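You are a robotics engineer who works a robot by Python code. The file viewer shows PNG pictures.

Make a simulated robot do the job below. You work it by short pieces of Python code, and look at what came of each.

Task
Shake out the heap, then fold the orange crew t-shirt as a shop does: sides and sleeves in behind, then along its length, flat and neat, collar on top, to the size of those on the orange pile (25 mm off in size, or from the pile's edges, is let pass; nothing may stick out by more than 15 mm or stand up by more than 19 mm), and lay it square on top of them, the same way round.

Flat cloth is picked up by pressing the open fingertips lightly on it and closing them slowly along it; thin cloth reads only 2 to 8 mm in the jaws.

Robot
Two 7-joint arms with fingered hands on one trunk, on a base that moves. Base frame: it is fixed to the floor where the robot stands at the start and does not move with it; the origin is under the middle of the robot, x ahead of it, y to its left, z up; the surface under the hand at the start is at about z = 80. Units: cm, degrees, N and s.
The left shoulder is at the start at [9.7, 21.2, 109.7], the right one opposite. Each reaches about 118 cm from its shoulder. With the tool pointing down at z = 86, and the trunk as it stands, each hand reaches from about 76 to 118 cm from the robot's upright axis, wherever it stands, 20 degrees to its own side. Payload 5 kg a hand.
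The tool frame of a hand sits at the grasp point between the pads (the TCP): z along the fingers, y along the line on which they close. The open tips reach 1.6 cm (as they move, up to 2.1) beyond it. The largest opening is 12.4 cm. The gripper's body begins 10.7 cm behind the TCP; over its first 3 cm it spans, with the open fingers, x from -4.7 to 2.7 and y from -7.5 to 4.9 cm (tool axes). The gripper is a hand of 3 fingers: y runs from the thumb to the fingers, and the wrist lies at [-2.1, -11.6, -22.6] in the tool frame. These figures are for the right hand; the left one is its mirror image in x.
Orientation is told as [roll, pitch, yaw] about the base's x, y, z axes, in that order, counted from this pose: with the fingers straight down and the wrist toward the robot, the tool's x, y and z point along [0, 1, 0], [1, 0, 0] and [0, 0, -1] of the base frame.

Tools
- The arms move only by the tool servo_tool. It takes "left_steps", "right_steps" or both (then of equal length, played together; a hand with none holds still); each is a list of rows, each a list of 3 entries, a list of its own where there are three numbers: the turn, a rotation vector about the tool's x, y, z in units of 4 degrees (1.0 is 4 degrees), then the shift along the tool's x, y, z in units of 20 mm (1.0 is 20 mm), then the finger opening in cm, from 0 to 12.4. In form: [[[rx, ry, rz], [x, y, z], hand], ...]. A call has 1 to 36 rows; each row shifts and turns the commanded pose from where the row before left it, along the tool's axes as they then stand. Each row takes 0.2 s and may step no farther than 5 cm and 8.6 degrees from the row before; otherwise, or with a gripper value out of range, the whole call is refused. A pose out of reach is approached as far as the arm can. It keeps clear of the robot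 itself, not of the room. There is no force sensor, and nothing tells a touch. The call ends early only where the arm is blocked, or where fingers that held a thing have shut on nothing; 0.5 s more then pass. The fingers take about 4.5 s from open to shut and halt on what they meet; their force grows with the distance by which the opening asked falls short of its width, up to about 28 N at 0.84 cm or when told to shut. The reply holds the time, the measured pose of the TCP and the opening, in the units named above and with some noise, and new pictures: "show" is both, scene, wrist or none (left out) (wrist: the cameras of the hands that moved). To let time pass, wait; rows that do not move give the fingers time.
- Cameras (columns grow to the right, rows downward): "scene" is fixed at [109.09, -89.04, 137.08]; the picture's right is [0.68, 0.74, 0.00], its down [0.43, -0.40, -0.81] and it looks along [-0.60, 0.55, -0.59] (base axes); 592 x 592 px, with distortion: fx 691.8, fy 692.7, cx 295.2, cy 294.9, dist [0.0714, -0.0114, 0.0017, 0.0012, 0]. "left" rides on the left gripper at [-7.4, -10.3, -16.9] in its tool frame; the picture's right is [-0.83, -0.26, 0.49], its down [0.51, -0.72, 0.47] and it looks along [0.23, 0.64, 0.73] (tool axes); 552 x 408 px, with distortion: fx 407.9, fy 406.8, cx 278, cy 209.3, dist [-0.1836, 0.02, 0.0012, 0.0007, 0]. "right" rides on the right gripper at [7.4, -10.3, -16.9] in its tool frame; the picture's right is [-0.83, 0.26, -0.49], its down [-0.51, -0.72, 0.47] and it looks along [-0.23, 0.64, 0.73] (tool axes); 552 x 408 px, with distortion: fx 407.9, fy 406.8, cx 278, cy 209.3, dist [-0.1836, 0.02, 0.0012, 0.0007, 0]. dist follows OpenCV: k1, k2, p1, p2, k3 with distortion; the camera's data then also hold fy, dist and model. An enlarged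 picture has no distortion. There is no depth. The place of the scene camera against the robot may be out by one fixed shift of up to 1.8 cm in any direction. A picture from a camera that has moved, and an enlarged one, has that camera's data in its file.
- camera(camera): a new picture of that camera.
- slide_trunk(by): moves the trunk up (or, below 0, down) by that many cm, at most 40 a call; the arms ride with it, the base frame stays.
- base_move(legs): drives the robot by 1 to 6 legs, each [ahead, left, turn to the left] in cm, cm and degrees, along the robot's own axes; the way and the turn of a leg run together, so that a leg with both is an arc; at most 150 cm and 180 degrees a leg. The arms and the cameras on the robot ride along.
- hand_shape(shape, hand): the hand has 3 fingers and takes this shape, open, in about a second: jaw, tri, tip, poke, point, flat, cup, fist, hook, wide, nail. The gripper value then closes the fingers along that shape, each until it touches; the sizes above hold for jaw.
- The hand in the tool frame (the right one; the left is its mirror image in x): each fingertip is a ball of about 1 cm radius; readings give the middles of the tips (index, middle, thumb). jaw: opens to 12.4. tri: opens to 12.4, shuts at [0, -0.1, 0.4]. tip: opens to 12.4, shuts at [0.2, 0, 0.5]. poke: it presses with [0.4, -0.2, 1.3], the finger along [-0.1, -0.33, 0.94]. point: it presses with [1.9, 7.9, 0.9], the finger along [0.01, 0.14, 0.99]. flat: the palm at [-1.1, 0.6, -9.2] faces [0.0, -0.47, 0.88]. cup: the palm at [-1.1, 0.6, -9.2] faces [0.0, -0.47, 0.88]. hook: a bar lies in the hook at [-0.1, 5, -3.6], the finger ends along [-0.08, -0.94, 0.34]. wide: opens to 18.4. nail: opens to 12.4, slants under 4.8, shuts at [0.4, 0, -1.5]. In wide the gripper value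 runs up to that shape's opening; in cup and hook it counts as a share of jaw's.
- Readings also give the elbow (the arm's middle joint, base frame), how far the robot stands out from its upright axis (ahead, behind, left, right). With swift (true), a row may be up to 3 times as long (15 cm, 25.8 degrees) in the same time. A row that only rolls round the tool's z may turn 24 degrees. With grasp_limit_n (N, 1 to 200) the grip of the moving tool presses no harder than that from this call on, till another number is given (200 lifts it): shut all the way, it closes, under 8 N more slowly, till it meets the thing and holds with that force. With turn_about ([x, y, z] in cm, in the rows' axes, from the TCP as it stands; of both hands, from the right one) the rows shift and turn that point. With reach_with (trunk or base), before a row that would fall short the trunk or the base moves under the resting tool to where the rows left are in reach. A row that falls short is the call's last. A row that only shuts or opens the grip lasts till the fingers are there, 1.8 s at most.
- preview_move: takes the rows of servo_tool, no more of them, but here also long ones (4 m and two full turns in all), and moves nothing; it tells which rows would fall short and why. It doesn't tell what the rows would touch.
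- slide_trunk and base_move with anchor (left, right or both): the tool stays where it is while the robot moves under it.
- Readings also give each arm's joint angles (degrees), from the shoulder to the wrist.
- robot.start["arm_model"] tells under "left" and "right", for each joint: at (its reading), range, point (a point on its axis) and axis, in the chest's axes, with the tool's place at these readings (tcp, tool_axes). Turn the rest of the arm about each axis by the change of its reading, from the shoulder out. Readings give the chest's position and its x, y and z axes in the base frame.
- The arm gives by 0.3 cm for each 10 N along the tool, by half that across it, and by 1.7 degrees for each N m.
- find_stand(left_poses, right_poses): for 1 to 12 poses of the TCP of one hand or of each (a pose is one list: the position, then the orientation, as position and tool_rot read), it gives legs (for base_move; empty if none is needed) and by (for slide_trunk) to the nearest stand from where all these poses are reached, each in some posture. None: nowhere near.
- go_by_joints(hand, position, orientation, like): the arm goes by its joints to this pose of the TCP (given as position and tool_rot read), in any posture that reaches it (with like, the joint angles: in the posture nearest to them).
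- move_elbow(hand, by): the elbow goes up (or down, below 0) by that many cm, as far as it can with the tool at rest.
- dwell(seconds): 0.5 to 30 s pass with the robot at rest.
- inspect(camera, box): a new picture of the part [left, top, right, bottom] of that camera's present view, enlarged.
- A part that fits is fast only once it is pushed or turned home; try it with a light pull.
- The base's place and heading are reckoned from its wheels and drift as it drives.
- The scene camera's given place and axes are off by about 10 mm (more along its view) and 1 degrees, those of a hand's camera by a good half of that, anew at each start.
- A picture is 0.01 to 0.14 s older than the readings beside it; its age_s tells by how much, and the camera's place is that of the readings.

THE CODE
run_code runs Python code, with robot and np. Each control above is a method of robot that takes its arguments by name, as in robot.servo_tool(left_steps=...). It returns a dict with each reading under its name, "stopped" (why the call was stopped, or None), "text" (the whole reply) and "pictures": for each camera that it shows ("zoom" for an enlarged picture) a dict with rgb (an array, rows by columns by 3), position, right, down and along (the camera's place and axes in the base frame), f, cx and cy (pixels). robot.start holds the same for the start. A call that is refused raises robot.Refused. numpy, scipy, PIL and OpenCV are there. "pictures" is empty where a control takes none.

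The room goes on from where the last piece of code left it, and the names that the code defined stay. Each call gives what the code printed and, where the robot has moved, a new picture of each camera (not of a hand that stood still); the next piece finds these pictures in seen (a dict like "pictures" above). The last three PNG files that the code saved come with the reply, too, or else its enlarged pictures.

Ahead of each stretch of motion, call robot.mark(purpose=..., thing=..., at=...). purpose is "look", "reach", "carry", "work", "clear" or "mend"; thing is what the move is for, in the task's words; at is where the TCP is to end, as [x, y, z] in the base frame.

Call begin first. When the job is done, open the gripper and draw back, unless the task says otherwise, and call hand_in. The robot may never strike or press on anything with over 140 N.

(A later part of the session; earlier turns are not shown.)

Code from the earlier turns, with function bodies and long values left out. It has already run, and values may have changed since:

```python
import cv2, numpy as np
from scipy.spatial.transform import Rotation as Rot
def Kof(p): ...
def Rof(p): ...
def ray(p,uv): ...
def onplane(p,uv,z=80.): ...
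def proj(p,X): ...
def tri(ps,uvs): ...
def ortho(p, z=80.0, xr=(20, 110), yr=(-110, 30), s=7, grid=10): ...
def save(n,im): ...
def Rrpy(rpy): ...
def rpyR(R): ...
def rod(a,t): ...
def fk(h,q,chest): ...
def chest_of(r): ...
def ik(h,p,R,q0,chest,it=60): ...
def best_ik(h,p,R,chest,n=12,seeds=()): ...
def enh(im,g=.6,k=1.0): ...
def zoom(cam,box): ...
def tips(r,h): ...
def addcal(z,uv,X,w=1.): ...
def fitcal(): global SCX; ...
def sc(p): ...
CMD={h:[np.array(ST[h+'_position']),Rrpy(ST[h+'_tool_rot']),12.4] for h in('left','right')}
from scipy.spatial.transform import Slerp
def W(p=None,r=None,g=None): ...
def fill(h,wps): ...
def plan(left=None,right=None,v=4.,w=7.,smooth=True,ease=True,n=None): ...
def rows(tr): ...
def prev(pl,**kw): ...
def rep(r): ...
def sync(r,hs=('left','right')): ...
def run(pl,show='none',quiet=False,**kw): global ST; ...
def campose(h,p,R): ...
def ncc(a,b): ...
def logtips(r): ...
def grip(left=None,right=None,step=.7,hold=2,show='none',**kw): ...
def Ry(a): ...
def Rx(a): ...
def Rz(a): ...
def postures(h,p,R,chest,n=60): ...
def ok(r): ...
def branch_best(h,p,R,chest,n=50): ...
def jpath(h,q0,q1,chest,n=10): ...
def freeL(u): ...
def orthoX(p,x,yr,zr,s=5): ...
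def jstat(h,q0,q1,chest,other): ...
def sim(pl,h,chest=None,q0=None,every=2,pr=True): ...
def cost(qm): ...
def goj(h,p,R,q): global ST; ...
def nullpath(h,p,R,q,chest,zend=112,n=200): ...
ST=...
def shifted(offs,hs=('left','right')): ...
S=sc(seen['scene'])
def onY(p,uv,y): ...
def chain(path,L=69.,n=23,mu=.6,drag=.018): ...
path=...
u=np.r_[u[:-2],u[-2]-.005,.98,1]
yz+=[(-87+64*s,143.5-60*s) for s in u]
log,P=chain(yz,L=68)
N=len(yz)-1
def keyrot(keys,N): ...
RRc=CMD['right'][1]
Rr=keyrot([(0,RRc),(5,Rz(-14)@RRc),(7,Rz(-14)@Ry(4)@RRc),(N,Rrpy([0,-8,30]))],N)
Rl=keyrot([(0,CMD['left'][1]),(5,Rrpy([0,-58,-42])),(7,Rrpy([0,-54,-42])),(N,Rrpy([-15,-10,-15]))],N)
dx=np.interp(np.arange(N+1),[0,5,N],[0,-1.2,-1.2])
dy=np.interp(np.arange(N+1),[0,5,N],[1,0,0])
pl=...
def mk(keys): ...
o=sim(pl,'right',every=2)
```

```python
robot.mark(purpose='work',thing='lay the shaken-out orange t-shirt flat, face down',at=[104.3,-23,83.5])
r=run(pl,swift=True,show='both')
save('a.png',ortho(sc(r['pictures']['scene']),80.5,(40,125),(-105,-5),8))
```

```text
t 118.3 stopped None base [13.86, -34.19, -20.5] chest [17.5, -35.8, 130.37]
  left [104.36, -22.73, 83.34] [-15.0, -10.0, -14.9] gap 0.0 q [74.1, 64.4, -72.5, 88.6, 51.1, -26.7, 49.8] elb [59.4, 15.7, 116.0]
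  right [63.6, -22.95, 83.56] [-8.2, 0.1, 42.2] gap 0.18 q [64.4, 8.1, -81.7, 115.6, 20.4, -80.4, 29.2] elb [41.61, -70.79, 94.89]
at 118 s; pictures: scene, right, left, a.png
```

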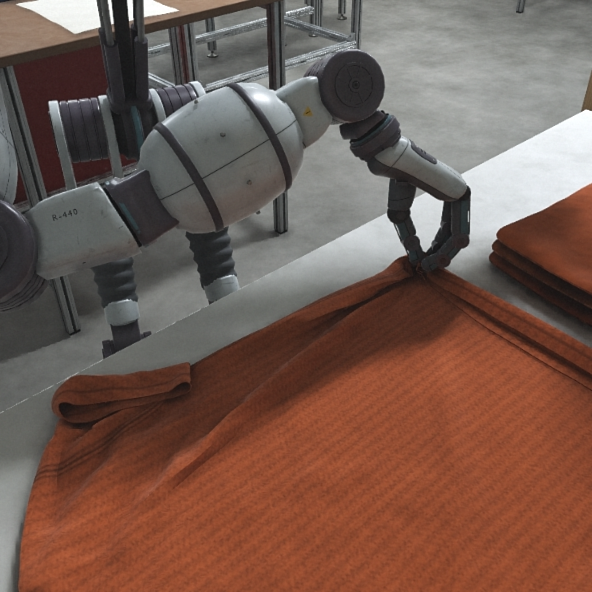

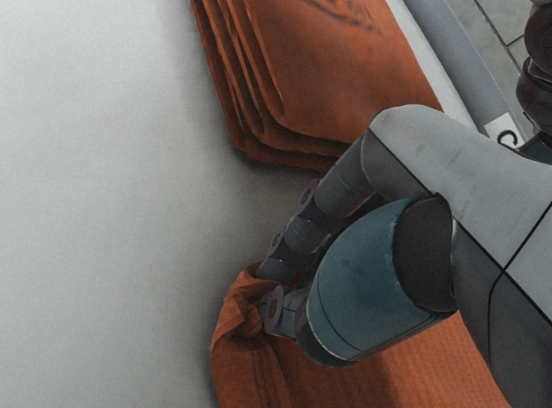

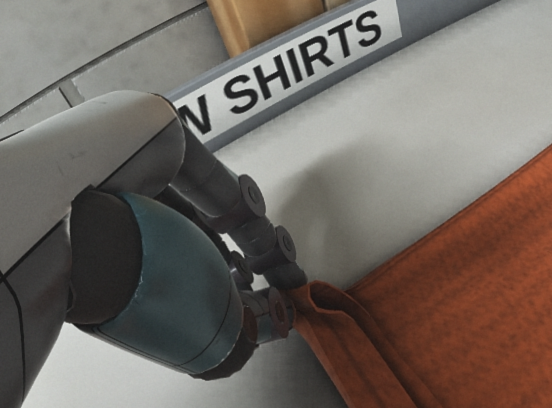

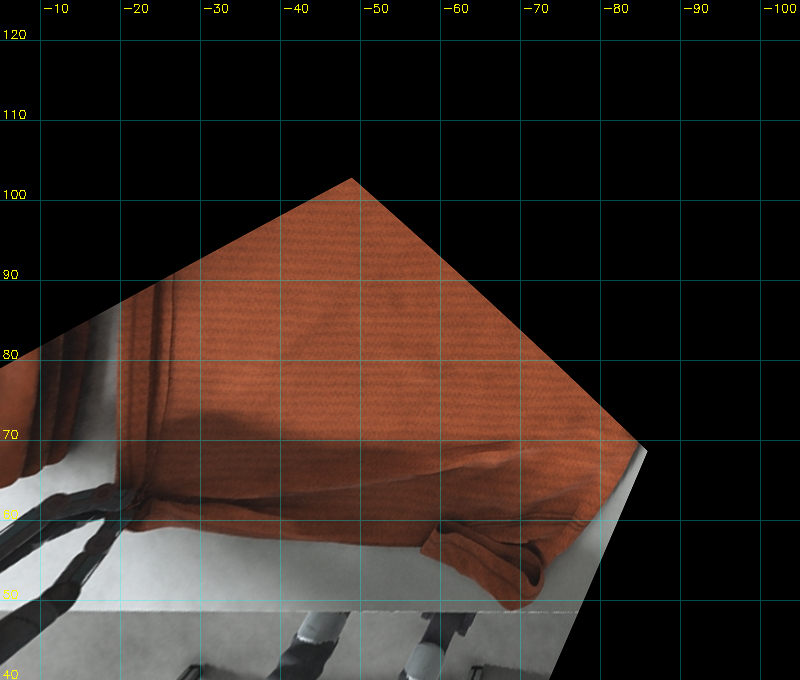

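```python
a=zoom('scene',[340,210,500,370]);b=zoom('scene',[20,320,220,520]);c=zoom('scene',[432,250,592,410]);d=zoom('scene',[0,392,200,592])
save('a.png',enh(np.vstack([np.hstack([a['rgb'],b['rgb']]),np.hstack([c['rgb'],d['rgb']])]),.75,1.3))
save('b.png',np.hstack([enh(zoom('left',[230,230,450,408])['rgb'],.75,1.3),enh(zoom('right',[170,220,390,408])['rgb'],.75,1.3)]))
print(ST['left_fingertips'])
```

```text
[[-1.15, 1.06, 0.49], [1.47, 0.36, 0.22], [-0.02, -0.39, 0.13]]
at 119 s; pictures: a.png, b.png
```

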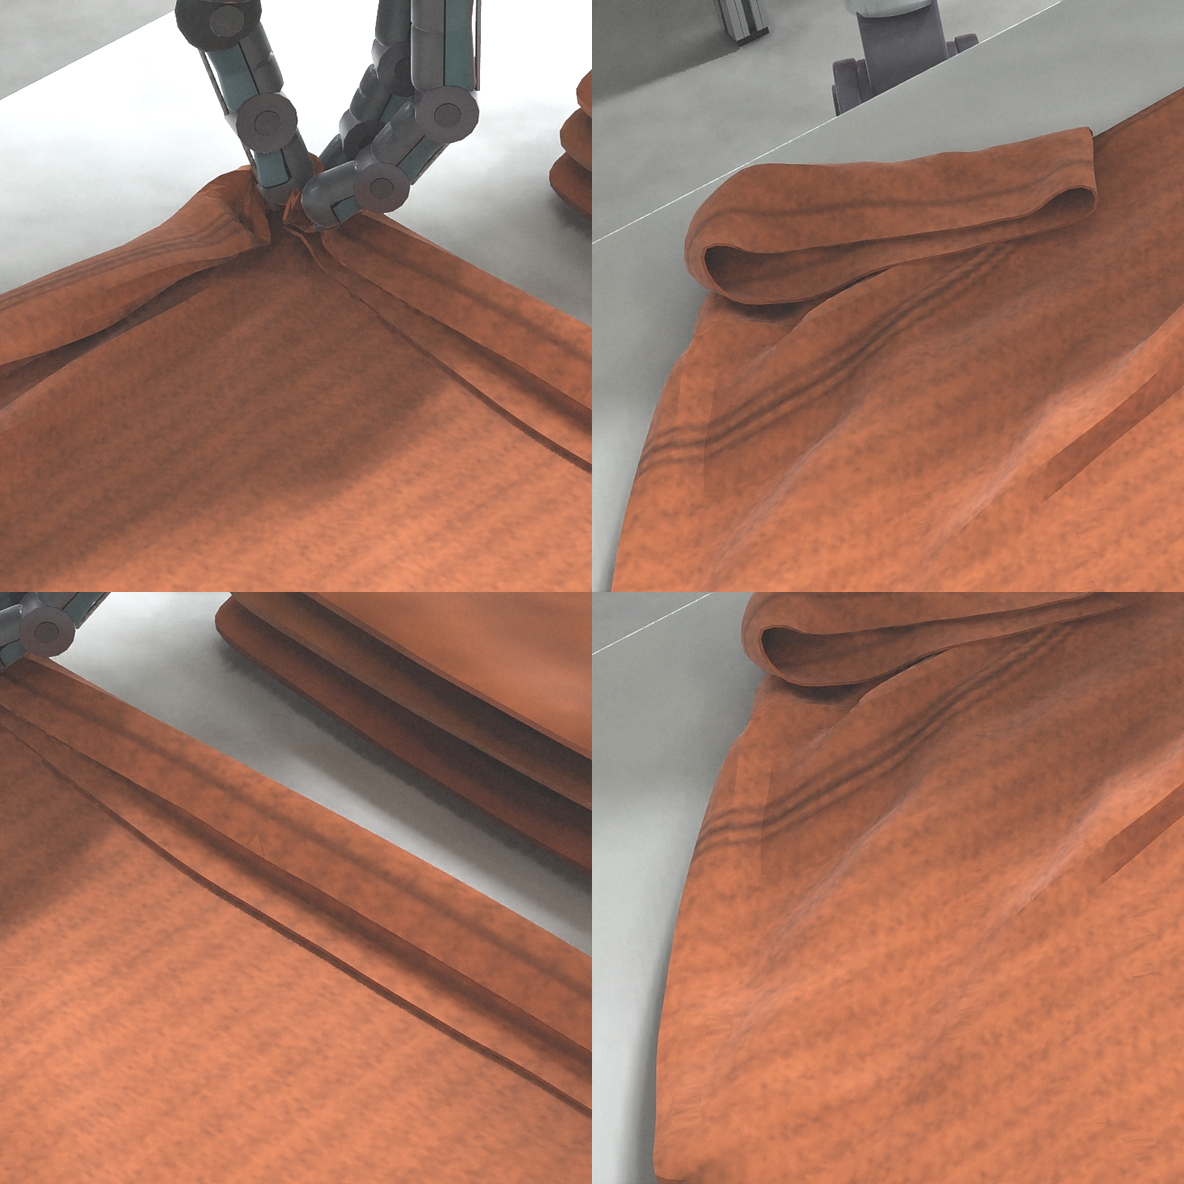

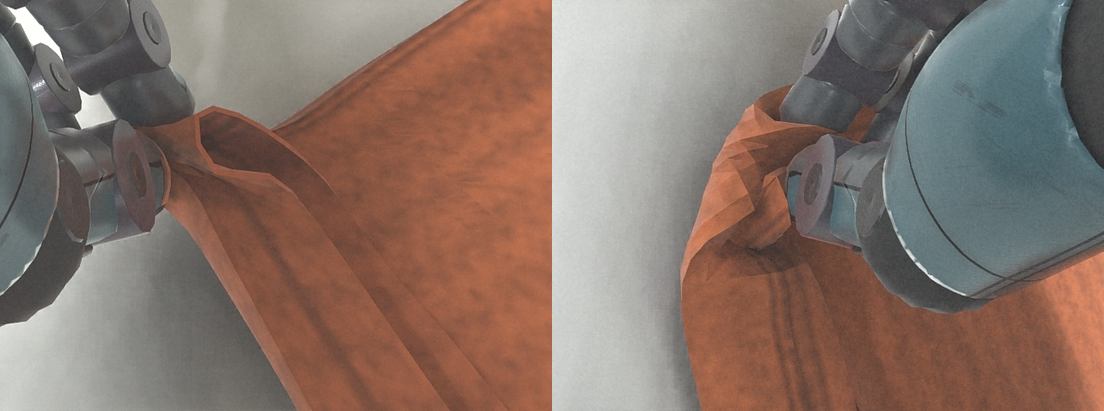

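```python
L0,RL0,_=CMD['left'];R0_,RR0,_=CMD['right']
pl=plan(left=[W(L0+[0,-1,5],Rx(-35)@RL0)],right=[W(R0_+[0,-1,5],Rx(-35)@RR0)],v=2,w=7)
o=sim(pl,'right',chest_of(ST));print(o[-1][2].round());o=sim(pl,'left',chest_of(ST));print(o[-1][2].round())
prev(pl)
```

```text
0 [ 64. -23.  84.] [ 64.   8. -82. 116.  20. -80.  29.] e 0.0 elb [ 41. -71.  95.]
2 [ 64. -23.  85.] [ 68.   3. -84. 114.  21. -92.  28.] e 0.0 elb [ 45. -68.  97.]
4 [ 64. -24.  87.] [  73.   -3.  -87.  110.   21. -105.   26.] e 0.0 elb [ 49. -63. 100.]
6 [ 64. -24.  88.] [  76.   -8.  -90.  107.   22. -113.   24.] e 0.0 elb [ 51. -60. 102.]
[[ 15. -48. 130.]
 [ 12. -56. 130.]
 [ 23. -58. 121.]
 [ 51. -60. 102.]
 [ 54. -46. 104.]
 [ 54. -17. 111.]
 [ 57. -18. 107.]]
0 [104. -23.  84.] [ 74.  64. -72.  89.  51. -27.  50.] e 0.0 elb [ 59.  16. 116.]
2 [104. -23.  85.] [ 74.  66. -74.  87.  64. -16.  45.] e 0.0 elb [ 59.  17. 117.]
4 [104. -24.  87.] [ 64.  66. -62.  85. 111. -10.   3.] e 0.0 elb [ 57.  17. 114.]
6 [104. -24.  88.] [ 48.  60. -39.  83. 128. -16. -16.] e 0.0 elb [ 54.  16. 108.]
[[ 24. -24. 130.]
 [ 27. -17. 130.]
 [ 34.  -6. 123.]
 [ 54.  16. 108.]
 [ 67.  12. 103.]
 [ 92.  -4.  97.]
 [ 95.  -8.  96.]]
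rows 6 | every row is in reach
left fingertips at the last pose, as now bent (base frame): [[105.2, -24.6, 89.1], [105.3, -22.7, 87.2], [104.1, -23.5, 88.2]]
right fingertips at the last pose, as now bent (base frame): [[64.1, -23.2, 87.3], [65.2, -24.5, 88.9], [63.1, -24.4, 88.6]]
at 119 s; pictures: scene
```

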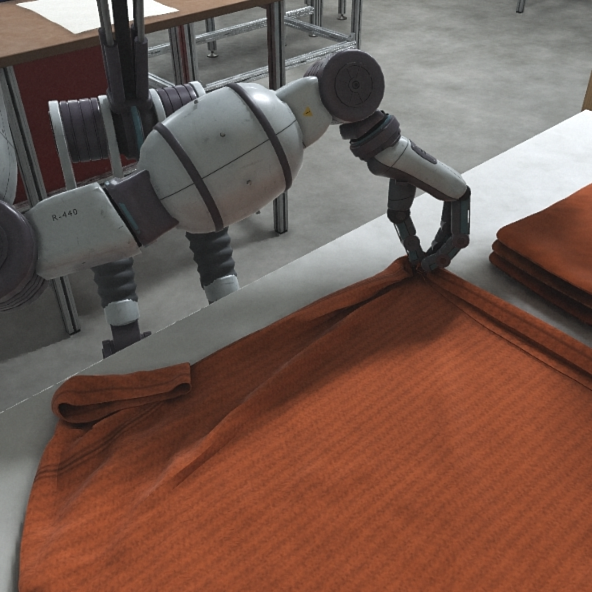

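```python
pl=plan(left=[W(L0+[0,-1.5,5.5],Rx(-26)@RL0)],right=[W(R0_+[0,-1.5,5.5],Rx(-28)@RR0)],v=2,w=7)
if ok(prev(pl)):
    robot.mark(purpose='work',thing='turn the hem of the orange t-shirt forward and let it drop flat',at=[104.3,-24.5,89])
    r=run(pl,show='scene');save('a.png',enh(zoom('scene',[340,160,592,412])['rgb'],.75,1.3))
```

```text
rows 5 | every row is in reach
left fingertips at the last pose, as now bent (base frame): [[105.2, -25.2, 89.5], [105.3, -23.1, 87.9], [104.1, -24.0, 88.7]]
right fingertips at the last pose, as now bent (base frame): [[64.1, -23.5, 87.9], [65.2, -25.0, 89.3], [63.1, -24.9, 89.1]]
t 120.0 stopped None base [13.86, -34.19, -20.5] chest [17.55, -35.78, 130.33]
  left [104.4, -24.12, 88.89] [-41.0, -15.5, -9.2] gap 0.0 q [65.5, 66.6, -63.0, 86.2, 109.8, -9.7, 5.8] elb [56.81, 17.7, 114.9]
  right [63.51, -24.36, 89.05] [-29.5, 18.0, 38.7] gap 0.18 q [78.1, -4.3, -89.4, 110.8, 25.8, -107.0, 28.7] elb [51.49, -63.4, 103.3]
at 120 s; pictures: scene, right, left, a.png
```

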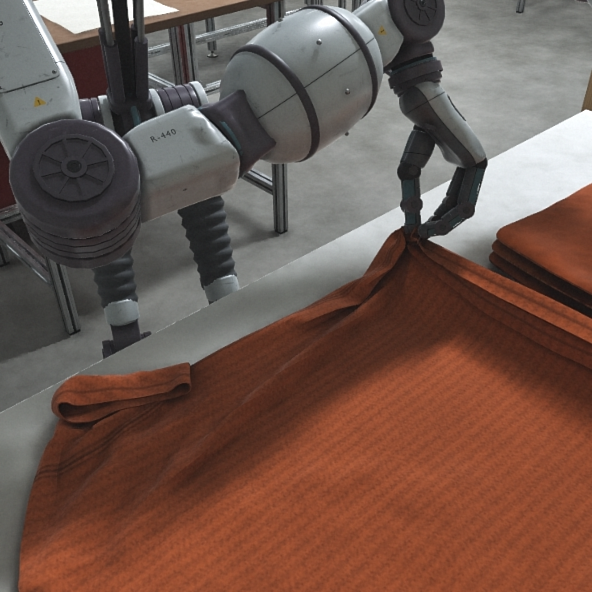

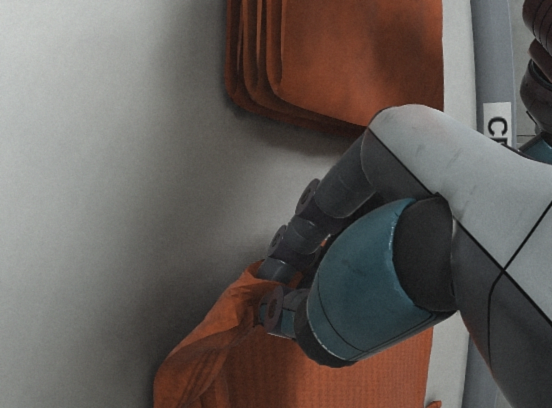

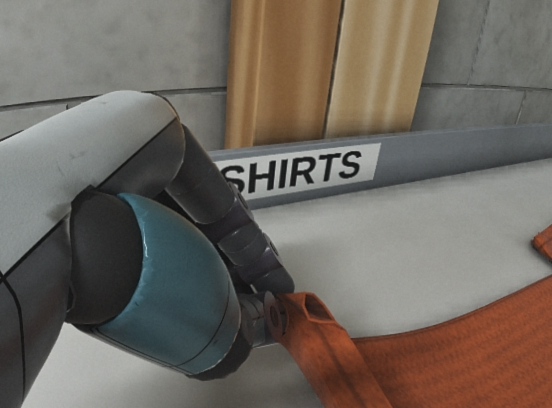

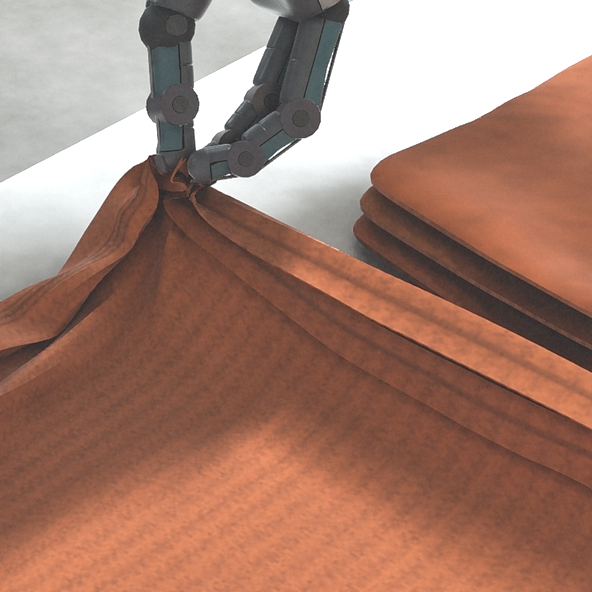

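```python
robot.mark(purpose='clear',thing='let go of the hem of the orange t-shirt',at=[104.3,-24.5,89])
r=grip(left=5,right=5,step=1.0,hold=2,show='both');save('a.png',enh(zoom('scene',[340,160,592,412])['rgb'],.75,1.3))
```

```text
t 124.4 stopped None base [13.86, -34.19, -20.5] chest [17.54, -35.81, 130.34]
  left [104.46, -23.94, 88.8] [-41.0, -15.4, -9.2] gap 4.75 q [64.7, 66.4, -62.0, 85.9, 110.6, -10.1, 4.7] elb [56.69, 17.72, 114.59]
  right [63.54, -24.39, 89.08] [-29.4, 18.0, 38.7] gap 4.79 q [78.0, -4.2, -89.3, 110.7, 25.9, -106.9, 28.6] elb [51.41, -63.41, 103.31]
at 124 s; pictures: scene, right, left, a.png
```

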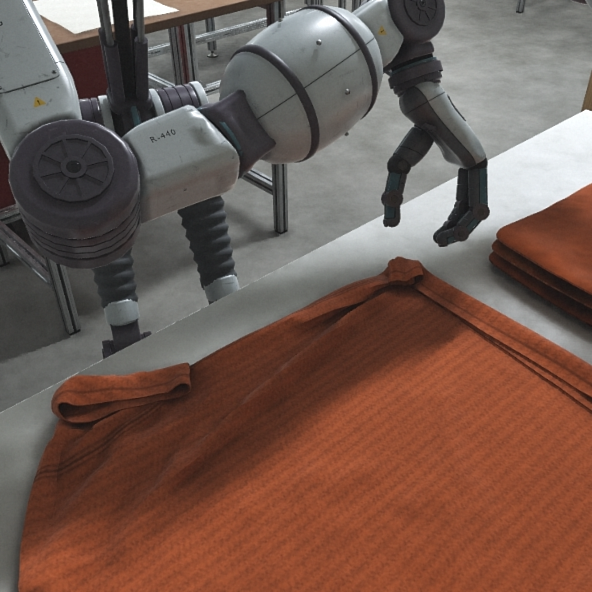

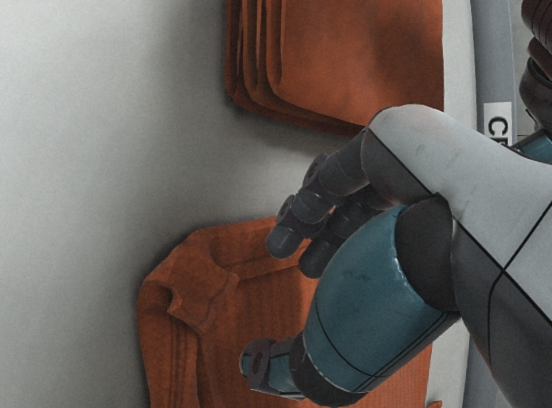

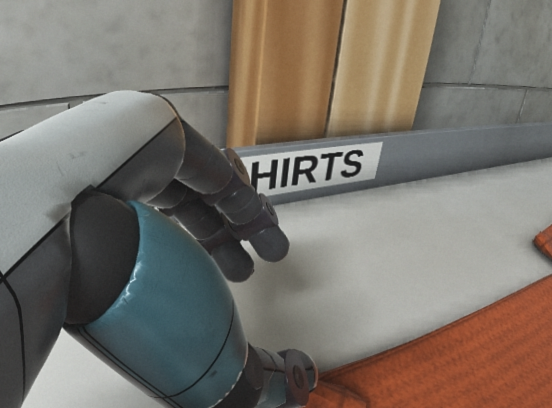

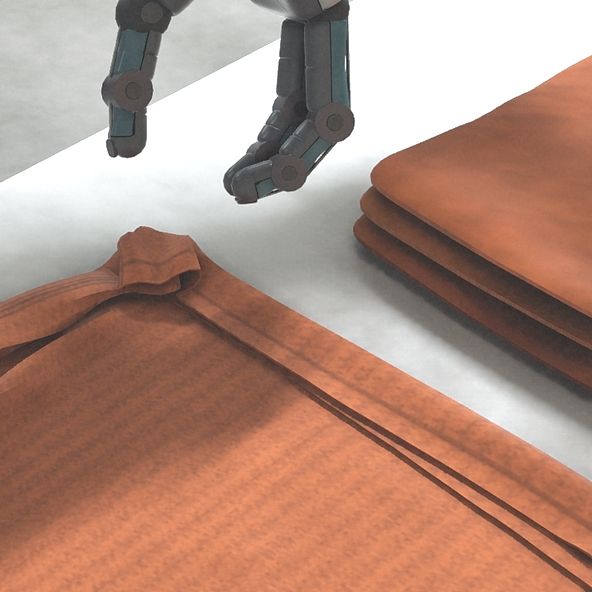

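```python
for h,p,r_ in(('left',[101,-24,96],[0,0,-15]),('right',[63,-29,96],[0,0,30])):
    print(h,proj(campose(h,p,Rrpy(r_)),[[105,-26,81],[105,-40,81],[95,-26,81]] if h=='left' else [[65,-26,82],[60,-36,81],[72,-25,81]]).round().tolist())
pl=plan(left=[W([100,-23,95],[0,3,-10],4)],right=[W([61,-31,95],[0,3,25],4)],v=3)
if ok(prev(pl)):
    robot.mark(purpose='reach',thing='turned-back hem corners of the orange t-shirt',at=[100,-23,95])
    r=run(pl,show='both');PA=r['pictures']
    save('a.png',np.hstack([ortho(PA['left'],81,(88,116),(-44,-14),16,5),ortho(PA['right'],81,(52,80),(-44,-14),16,5),ortho(sc(PA['scene']),81,(52,80),(-44,-14),16,5)]))
```

```text
left [[354.0, 300.0], [473.0, 190.0], [432.0, 394.0]]
right [[194.0, 305.0], [217.0, 447.0], [241.0, 261.0]]
rows 7 | every row is in reach
left fingertips at the last pose, as now bent (base frame): [[103.3, -23.9, 94.2], [103.7, -21.6, 94.2], [96.7, -21.8, 94.6]]
right fingertips at the last pose, as now bent (base frame): [[63.8, -28.6, 94.3], [64.8, -30.9, 94.3], [57.9, -32.5, 94.9]]
t 126.9 stopped None base [13.86, -34.19, -20.5] chest [17.55, -35.8, 130.35]
  left [100.12, -22.57, 94.86] [-0.3, 2.8, -9.8] gap 4.1 q [89.7, 65.2, -75.8, 100.2, 53.8, -62.6, 52.2] elb [61.72, 15.1, 121.7]
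  right [61.08, -30.97, 95.08] [-0.1, 3.0, 25.2] gap 4.1 q [68.6, 12.8, -70.9, 128.9, 30.9, -97.3, 45.6] elb [42.61, -75.5, 98.11]
at 127 s; pictures: scene, right, left, a.png
```

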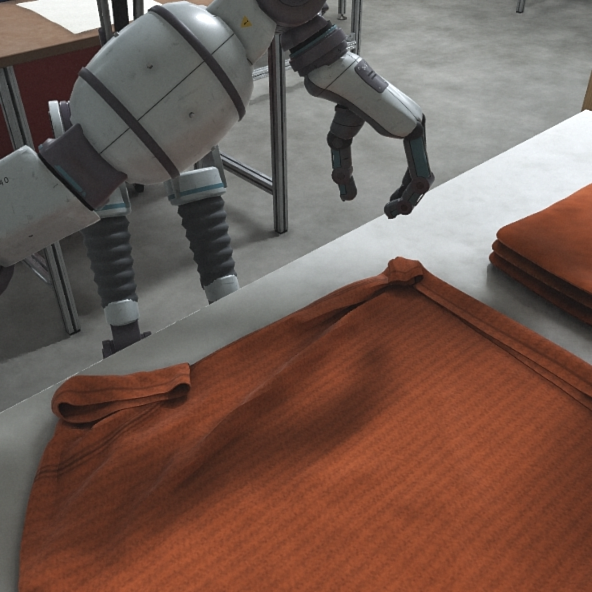

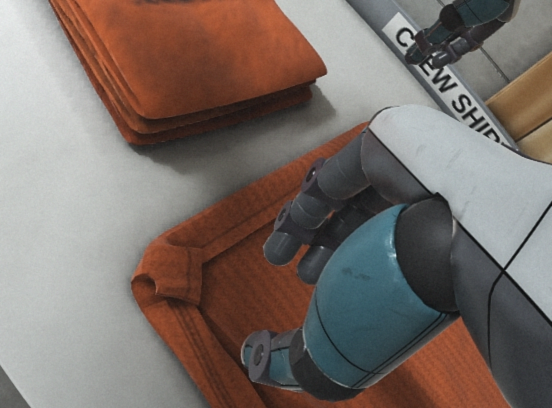

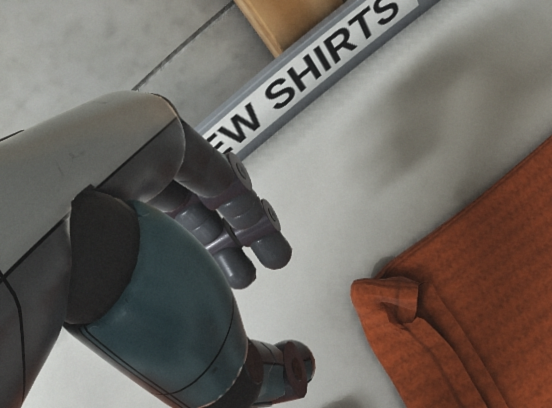

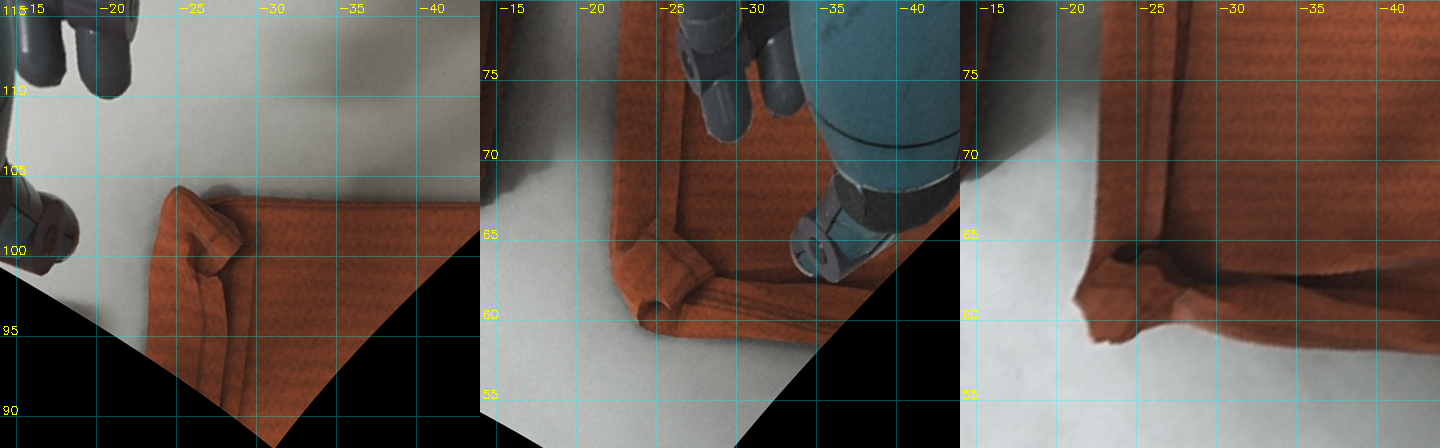

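```python
zl=zoom('left',[335,255,475,360]);zr=zoom('right',[115,225,255,330]);zs=zoom('scene',[365,240,465,310])
save('a.png',cv2.resize(np.hstack([enh(zl['rgb'],.7,1.4),enh(zr['rgb'],.7,1.4)]),None,fx=1.3,fy=1.3,interpolation=cv2.INTER_CUBIC));save('b.png',enh(zs['rgb'],.7,1.4))
```

```text
at 127 s; pictures: a.png, b.png
```

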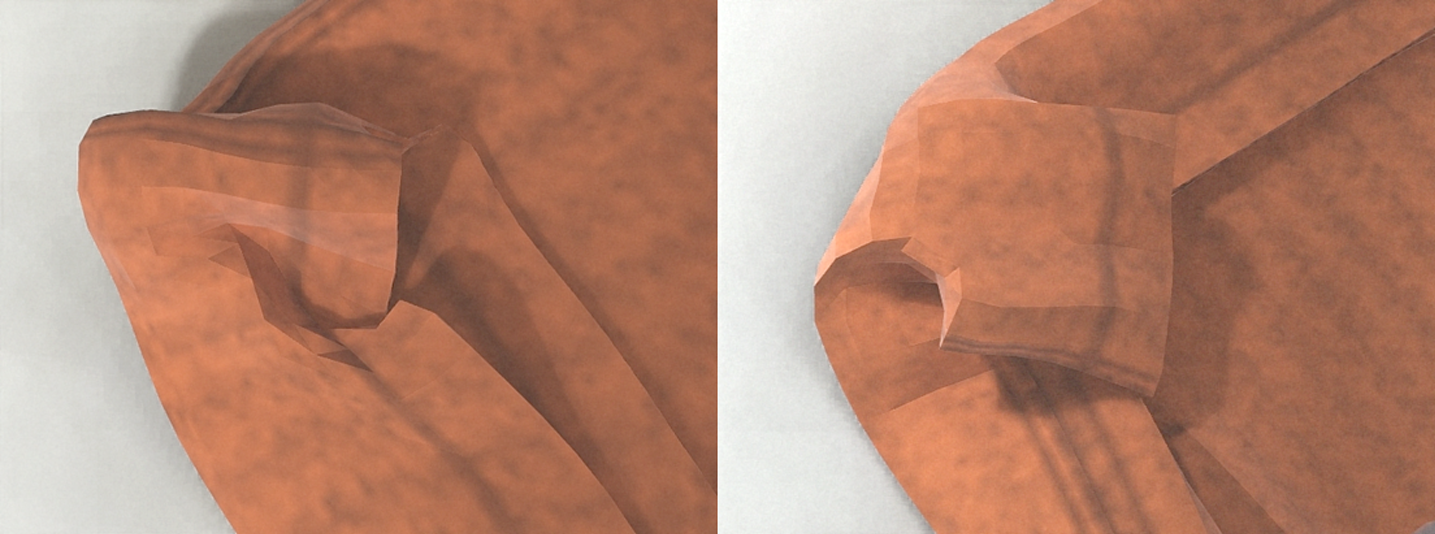

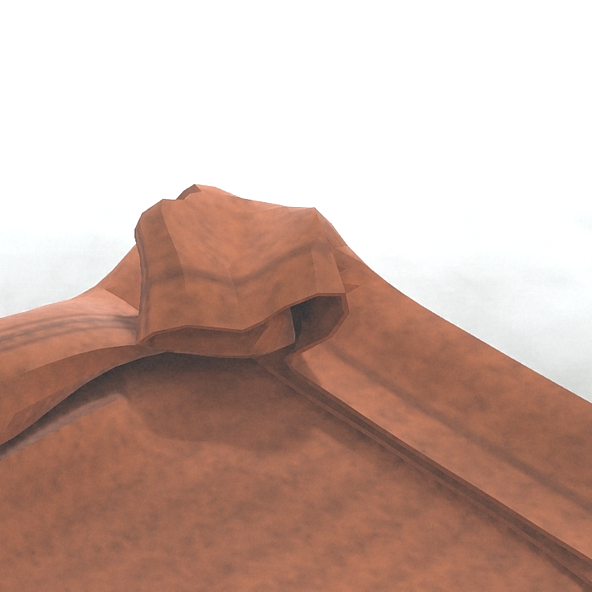

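```python
f=lambda u,v,o=0:((u-o)/1.3,v/1.3)
for n,a,b in(('corner',f(1155,395,717.6),(140,343)),('fold edge',f(1178,116,717.6),(345,293)),('tab root',f(942,346,717.6),(136,222)),('mid edge',f(1172,250,717.6),(243,331)),('hem under',f(1172,193,717.6),(280,360))):
    X,e=tri([zr,sc(zs)],[a,b]);print(n,X.round(1),np.round(e,2))
for z in(81,82,83):print(z,onplane(zl,[f(402,152),f(85,130),f(390,312),f(465,140),f(230,228),f(185,108)],z).round(1).tolist())
print(onplane(PA['right'],[(128,142),(315,100)],80.3).round(1), onplane(PA['right'],[(326,73),(143,117)],85).round(1))
```

```text
corner [ 62.6 -28.8  81.6] [0.08 0.08]
fold edge [ 65.5 -25.4  82.8] [0.02 0.02]
tab root [ 60.1 -26.2  82.4] [0.09 0.09]
mid edge [ 64.3 -27.2  81.9] [0.12 0.12]
hem under [ 65.1 -26.5  81.3] [0.3 0.3]
81 [[100.6, -29.1, 81.0], [104.3, -25.0, 81.0], [98.7, -27.3, 81.0], [100.1, -30.0, 81.0], [101.3, -26.1, 81.0], [103.5, -26.7, 81.0]]
82 [[100.2, -29.1, 82.0], [103.8, -25.1, 82.0], [98.4, -27.3, 82.0], [99.8, -29.9, 82.0], [100.9, -26.1, 82.0], [103.0, -26.7, 82.0]]
83 [[99.9, -29.0, 83.0], [103.3, -25.2, 83.0], [98.1, -27.4, 83.0], [99.5, -29.9, 83.0], [100.5, -26.2, 83.0], [102.6, -26.8, 83.0]]
[[ 67.5 -12.8  80.3]
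 [ 93.7 -17.5  80.3]] [[ 92.7 -16.5  85. ]
 [ 67.5 -13.5  85. ]]
at 127 s; pictures: none, as the robot has not moved
```

```python
pl=plan(left=[W([99.9,-27.6,86.5],[0,0,-42],4.6)],right=[W([63.3,-26.5,86.5],[0,0,48],5.5)],v=2.5,w=6)
if ok(prev(pl)):
    robot.mark(purpose='reach',thing='turned-back hem corners of the orange t-shirt',at=[99.9,-27.6,82.5])
    r=run(pl,show='both');PB=r['pictures']
    zl2=zoom('left',[250,230,430,365]);zr2=zoom('right',[150,230,330,365])
    save('a.png',cv2.resize(np.hstack([enh(zl2['rgb'],.7,1.4),enh(zr2['rgb'],.7,1.4)]),None,fx=1.3,fy=1.3,interpolation=cv2.INTER_CUBIC))
    print(tips(r,'left').round(1),tips(r,'right').round(1))
```

```text
rows 6 | every row is in reach
left fingertips at the last pose, as now bent (base frame): [[101.7, -29.8, 85.9], [103.3, -28.0, 85.9], [97.8, -25.0, 86.0]]
right fingertips at the last pose, as now bent (base frame): [[64.7, -23.6, 86.0], [66.4, -25.2, 86.0], [61.3, -28.6, 86.2]]
t 128.7 stopped None base [13.86, -34.19, -20.5] chest [17.5, -35.8, 130.38]
  left [100.02, -27.14, 86.37] [0.2, -0.2, -41.6] gap 4.54 q [84.4, 61.6, -77.9, 91.8, 68.6, -41.9, 13.2] elb [62.58, 13.19, 118.5]
  right [63.31, -26.41, 86.53] [0.0, -0.3, 47.9] gap 5.36 q [67.4, 14.3, -76.9, 118.3, 36.0, -74.1, 23.7] elb [41.2, -76.11, 97.19]
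[[101.8 -29.9  85.8]
 [103.4 -28.2  85.8]
 [ 97.6 -24.9  86. ]] [[ 65.1 -23.1  86.1]
 [ 67.  -24.8  86. ]
 [ 60.8 -29.3  86.1]]
at 129 s; pictures: scene, right, left, a.png
```

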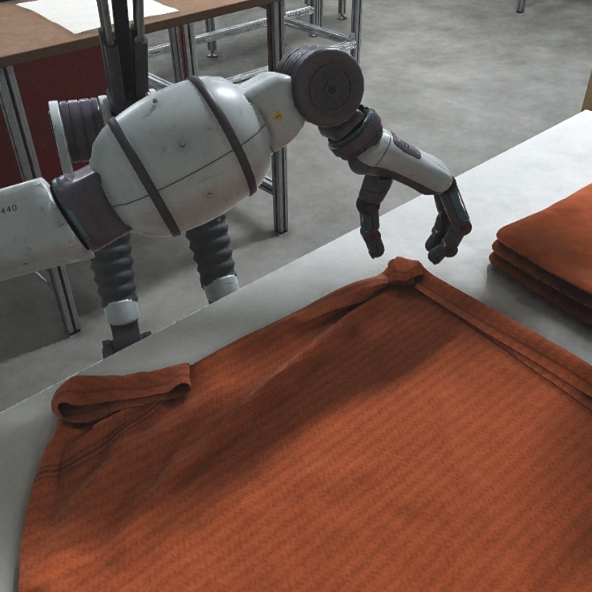

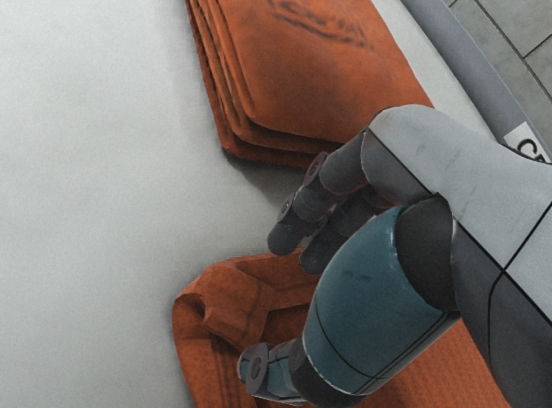

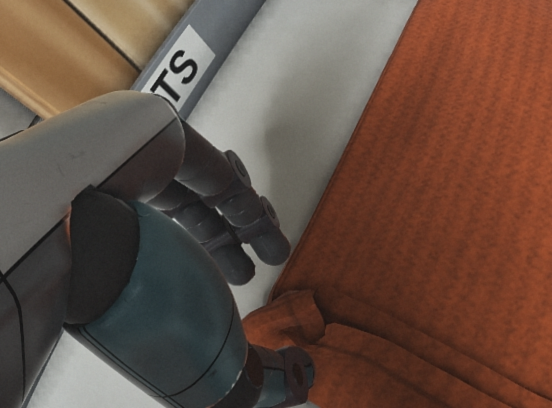

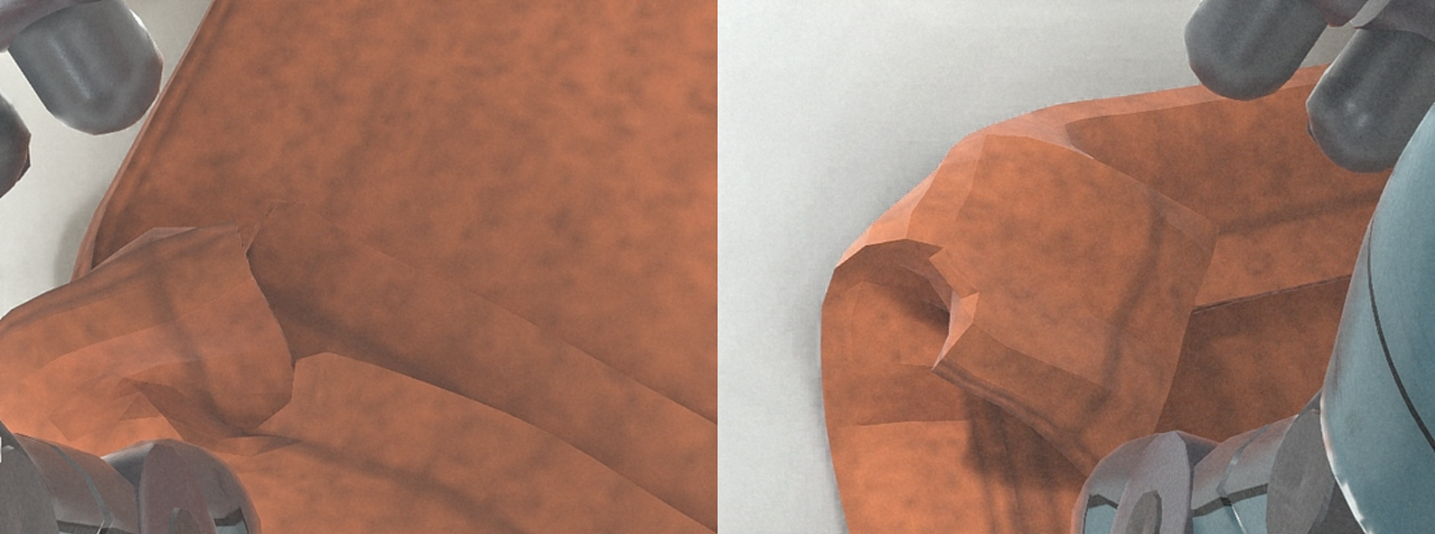

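```python
for n,a,b in(('corner',(402,152),(240,228)),('hem peak',(400,300),(328,352)),('seam top',(318,103),(155,228)),('edge',(396,270),(293,365)),('valley',(230,227),(122,380)),('back hem',(465,140),(287,201))):
    X,e=tri([zl,zl2],[f(*a),f(*b)]);print(n,X.round(1),np.round(e,2))
for n,a,b in(('fold edge',(1178,116),(1218,228)),('root',(942,346),(933,369)),('hem under',(1172,193),(1192,313))):
    X,e=tri([zr,zr2],[f(*a,717.6),f(*b,717.6)]);print(n,X.round(1),np.round(e,2))
_run=run
def run(pl,free=True,**kw):
    r=_run(pl,**kw)
    if free:sync(r,list(pl))
    return r
def grip(left=None,right=None,step=.7,hold=2,show='none',**kw):
    G={h:g for h,g in(('left',left),('right',right)) if g is not None}
    n=max(1,int(np.ceil(max(abs(CMD[h][2]-g) for h,g in G.items())/step)))
    pl={h:[(CMD[h][0],CMD[h][1],a) for a in list(np.linspace(CMD[h][2],g,n+1))+[g]*hold] for h,g in G.items()}
    return run(pl,free=False,show=show,**kw)
sync(ST)
```

```text
corner [100.3 -28.9  82.1] [0.2 0.2]
hem peak [ 98.8 -27.6  80.6] [0.02 0.02]
seam top [101.7 -28.3  82.2] [0.21 0.21]
edge [ 99.6 -27.5  79.9] [0.31 0.31]
valley [100.8 -25.9  82.6] [0.23 0.23]
back hem [100.2 -29.7  81.3] [0.26 0.26]
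fold edge [ 66.2 -25.2  81.6] [0.05 0.05]
root [ 60.4 -26.   81.7] [0.03 0.03]
hem under [ 65.8 -26.2  80.4] [0.02 0.02]
at 129 s; pictures: none, as the robot has not moved
```

```python
r=run(plan(left=[W([99.9,-27.7,82.3])],right=[W([63.5,-26.6,82.4])],v=1.5),free=False)
r=grip(left=0,right=0,step=.6,show='both')
save('a.png',cv2.resize(np.hstack([enh(zoom('left',[220,230,400,365])['rgb'],.7,1.4),enh(zoom('right',[170,230,350,365])['rgb'],.7,1.4)]),None,fx=1.3,fy=1.3,interpolation=cv2.INTER_CUBIC))
save('b.png',enh(zoom('scene',[365,230,475,320])['rgb'],.7,1.4))
```

```text
t 130.5 stopped None base [13.86, -34.19, -20.5] chest [17.57, -35.83, 130.24]
  left [99.95, -27.71, 82.32] [0.2, -0.2, -42.1] gap 4.54 q [83.2, 59.9, -80.0, 89.4, 67.4, -38.4, 13.1] elb [63.01, 12.21, 117.09]
  right [63.57, -26.59, 82.39] [0.0, -0.3, 47.9] gap 5.36 q [65.1, 15.1, -78.3, 115.5, 33.7, -70.3, 22.0] elb [39.6, -76.21, 95.71]
t 133.6 stopped None base [13.86, -34.19, -20.5] chest [17.58, -35.83, 130.24]
  left [99.97, -27.69, 82.32] [0.2, -0.2, -42.1] gap 0.32 q [83.2, 59.9, -80.0, 89.4, 67.5, -38.4, 13.1] elb [63.01, 12.21, 117.09]
  right [63.58, -26.59, 82.39] [0.0, -0.3, 47.9] gap 0.79 q [65.1, 15.1, -78.3, 115.5, 33.7, -70.3, 22.0] elb [39.6, -76.21, 95.71]
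at 134 s; pictures: scene, right, left, a.png, b.png
```

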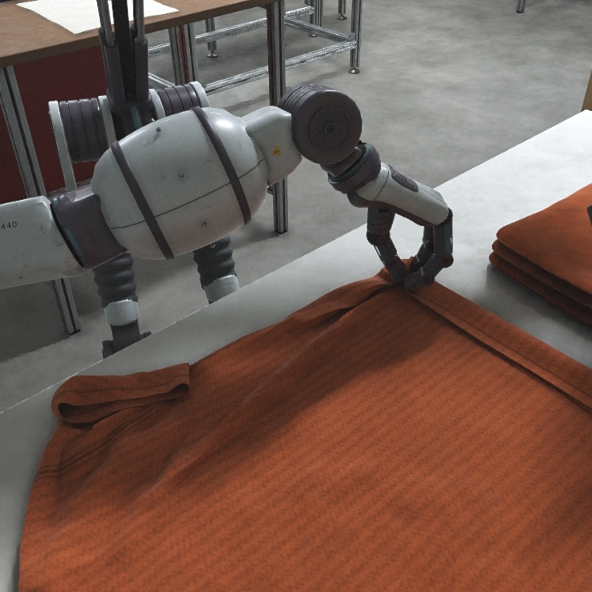

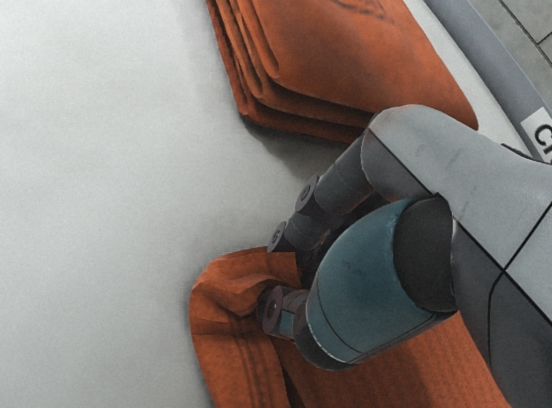

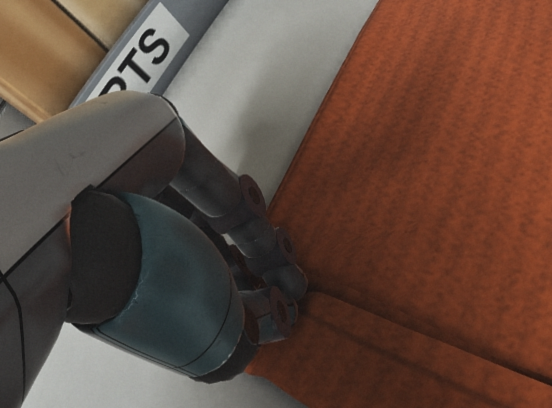

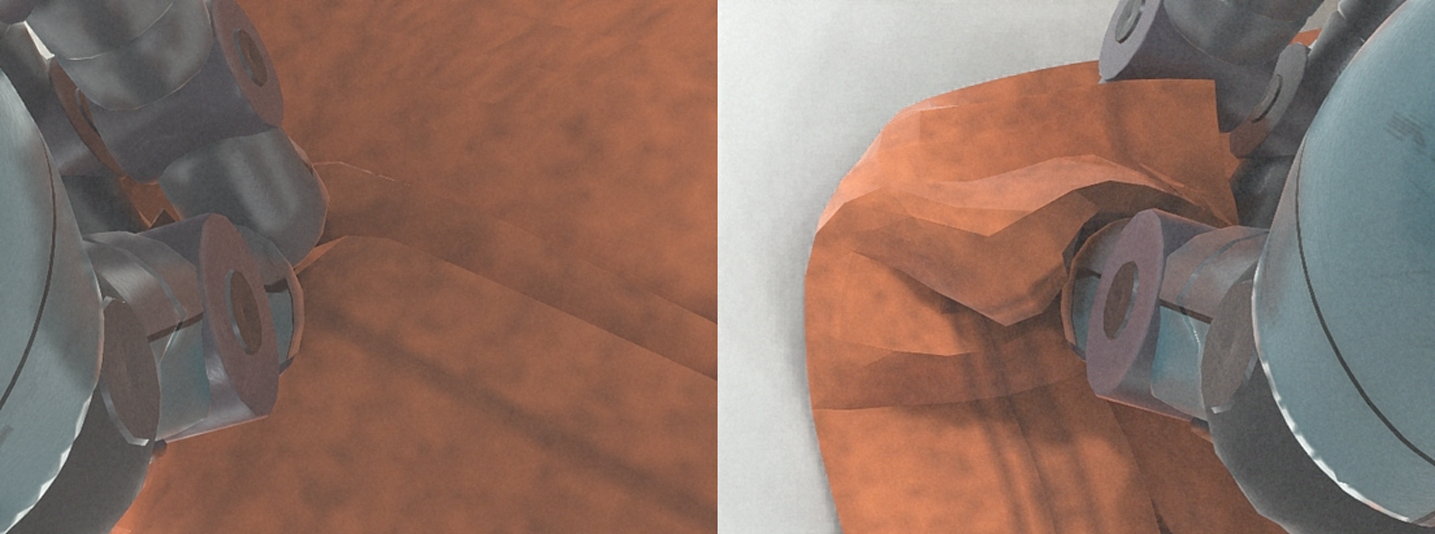

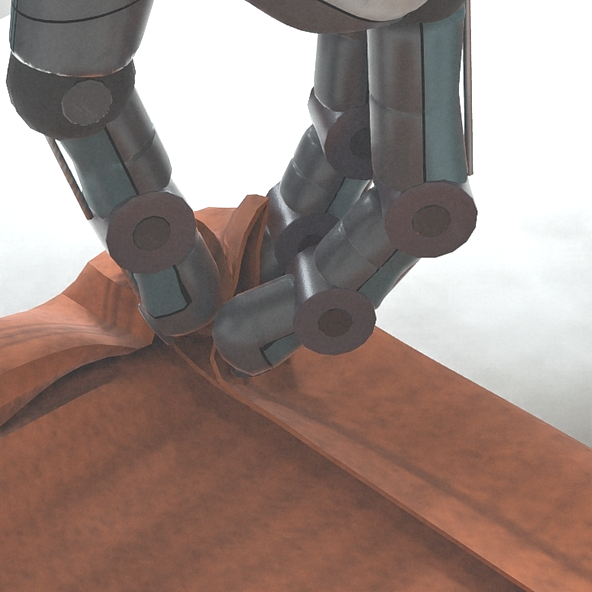

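```python
RLc=CMD['left'][1];RRc=CMD['right'][1]
pl=plan(left=[W([100.6,-26,85.8],RLc),W([101.8,-22,86],Rx(-10)@Rz(10)@RLc)],right=[W([62.3,-25,86],RRc),W([60.0,-21,86],Rx(-5)@Rz(-8)@RRc)],v=1.6,w=4)
if ok(prev(pl)):
    robot.mark(purpose='work',thing='unroll the hem of the orange t-shirt',at=[101.8,-22,86])
    r=run(pl,show='both')
    save('b.png',enh(zoom('scene',[330,180,592,442])['rgb'],.7,1.4))
```

```text
rows 8 | every row is in reach
left fingertips at the last pose, as now bent (base frame): [[101.9, -23.3, 85.8], [103.5, -21.2, 85.4], [101.6, -21.9, 85.8]]
right fingertips at the last pose, as now bent (base frame): [[60.6, -19.6, 85.4], [61.7, -21.6, 85.7], [59.4, -21.4, 85.9]]
t 136.4 stopped None base [13.86, -34.19, -20.5] chest [17.54, -35.83, 130.34]
  left [101.9, -21.94, 85.96] [-8.7, -5.4, -31.5] gap 0.25 q [80.2, 66.3, -75.5, 89.1, 75.9, -32.2, 15.4] elb [59.71, 16.4, 118.71]
  right [60.1, -21.08, 86.0] [-3.8, 2.9, 39.9] gap 0.22 q [65.1, 5.7, -81.5, 118.3, 24.2, -86.6, 35.0] elb [42.69, -69.1, 95.11]
at 137 s; pictures: scene, right, left, b.png
```

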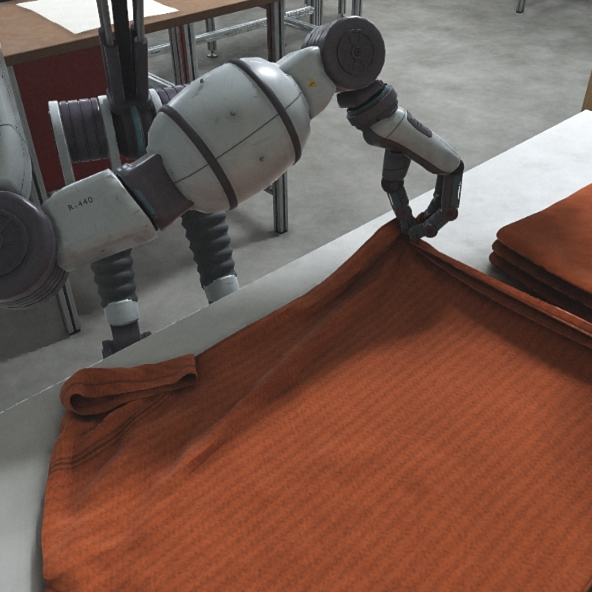

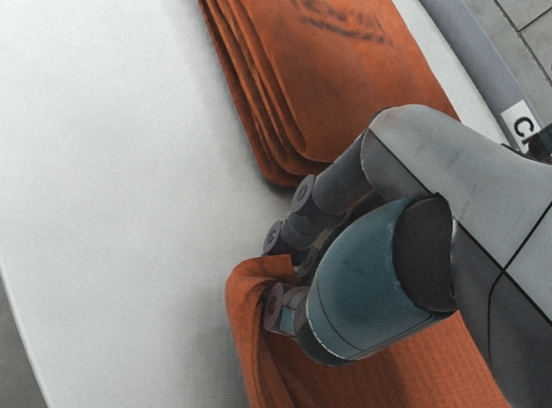

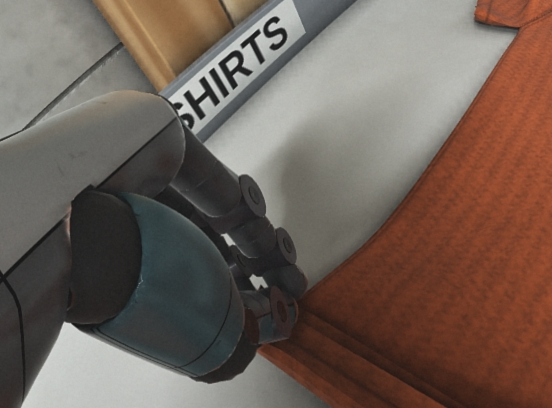

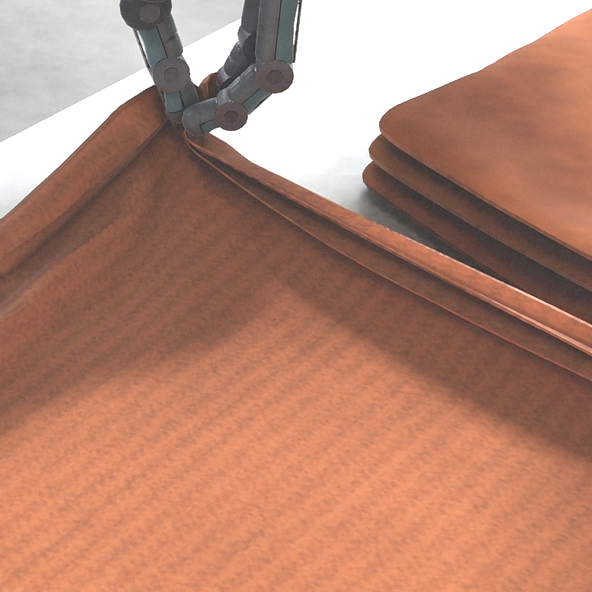

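```python
pl=plan(left=[W([102,-21.8,82.5],Rx(-12)@CMD['left'][1])],right=[W([59.8,-20.5,82.5],Rx(-10)@CMD['right'][1])],v=1.3,w=4)
if ok(prev(pl)):
    robot.mark(purpose='work',thing='lay the hem of the orange t-shirt down flat',at=[102,-21.8,82.5])
    r=run(pl);r=grip(left=3.5,right=3.5,step=.9,show='both')
    save('b.png',enh(zoom('scene',[330,180,592,442])['rgb'],.7,1.4))
    save('a.png',np.hstack([enh(zoom('left',[200,200,460,400])['rgb'],.7,1.4),enh(zoom('right',[130,200,390,400])['rgb'],.7,1.4)]))
```

```text
rows 3 | every row is in reach
left fingertips at the last pose, as now bent (base frame): [[102.0, -23.2, 82.6], [103.6, -21.2, 81.8], [101.6, -21.7, 82.4]]
right fingertips at the last pose, as now bent (base frame): [[60.1, -19.0, 81.6], [61.0, -21.3, 82.5], [59.2, -20.7, 82.4]]
t 137.9 stopped None base [13.86, -34.19, -20.5] chest [17.54, -35.76, 130.38]
  left [101.99, -21.78, 82.43] [-18.9, -11.2, -30.2] gap 0.25 q [72.9, 65.7, -72.5, 83.2, 102.2, -21.4, -7.5] elb [58.59, 16.5, 116.19]
  right [59.79, -20.38, 82.48] [-11.5, 9.5, 39.1] gap 0.22 q [66.0, 1.1, -86.5, 112.8, 21.3, -92.9, 34.4] elb [44.3, -65.48, 95.51]
t 141.0 stopped None base [13.86, -34.19, -20.5] chest [17.46, -35.81, 130.39]
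  left [102.02, -21.78, 82.65] [-18.8, -11.1, -30.1] gap 3.42 q [73.1, 65.7, -72.7, 83.2, 101.7, -21.6, -6.9] elb [58.7, 16.51, 116.28]
  right [59.68, -20.48, 82.53] [-11.5, 9.6, 39.1] gap 3.2 q [66.0, 1.2, -86.5, 112.9, 21.3, -92.9, 34.4] elb [44.29, -65.59, 95.5]
at 141 s; pictures: scene, right, left, b.png, a.png
```

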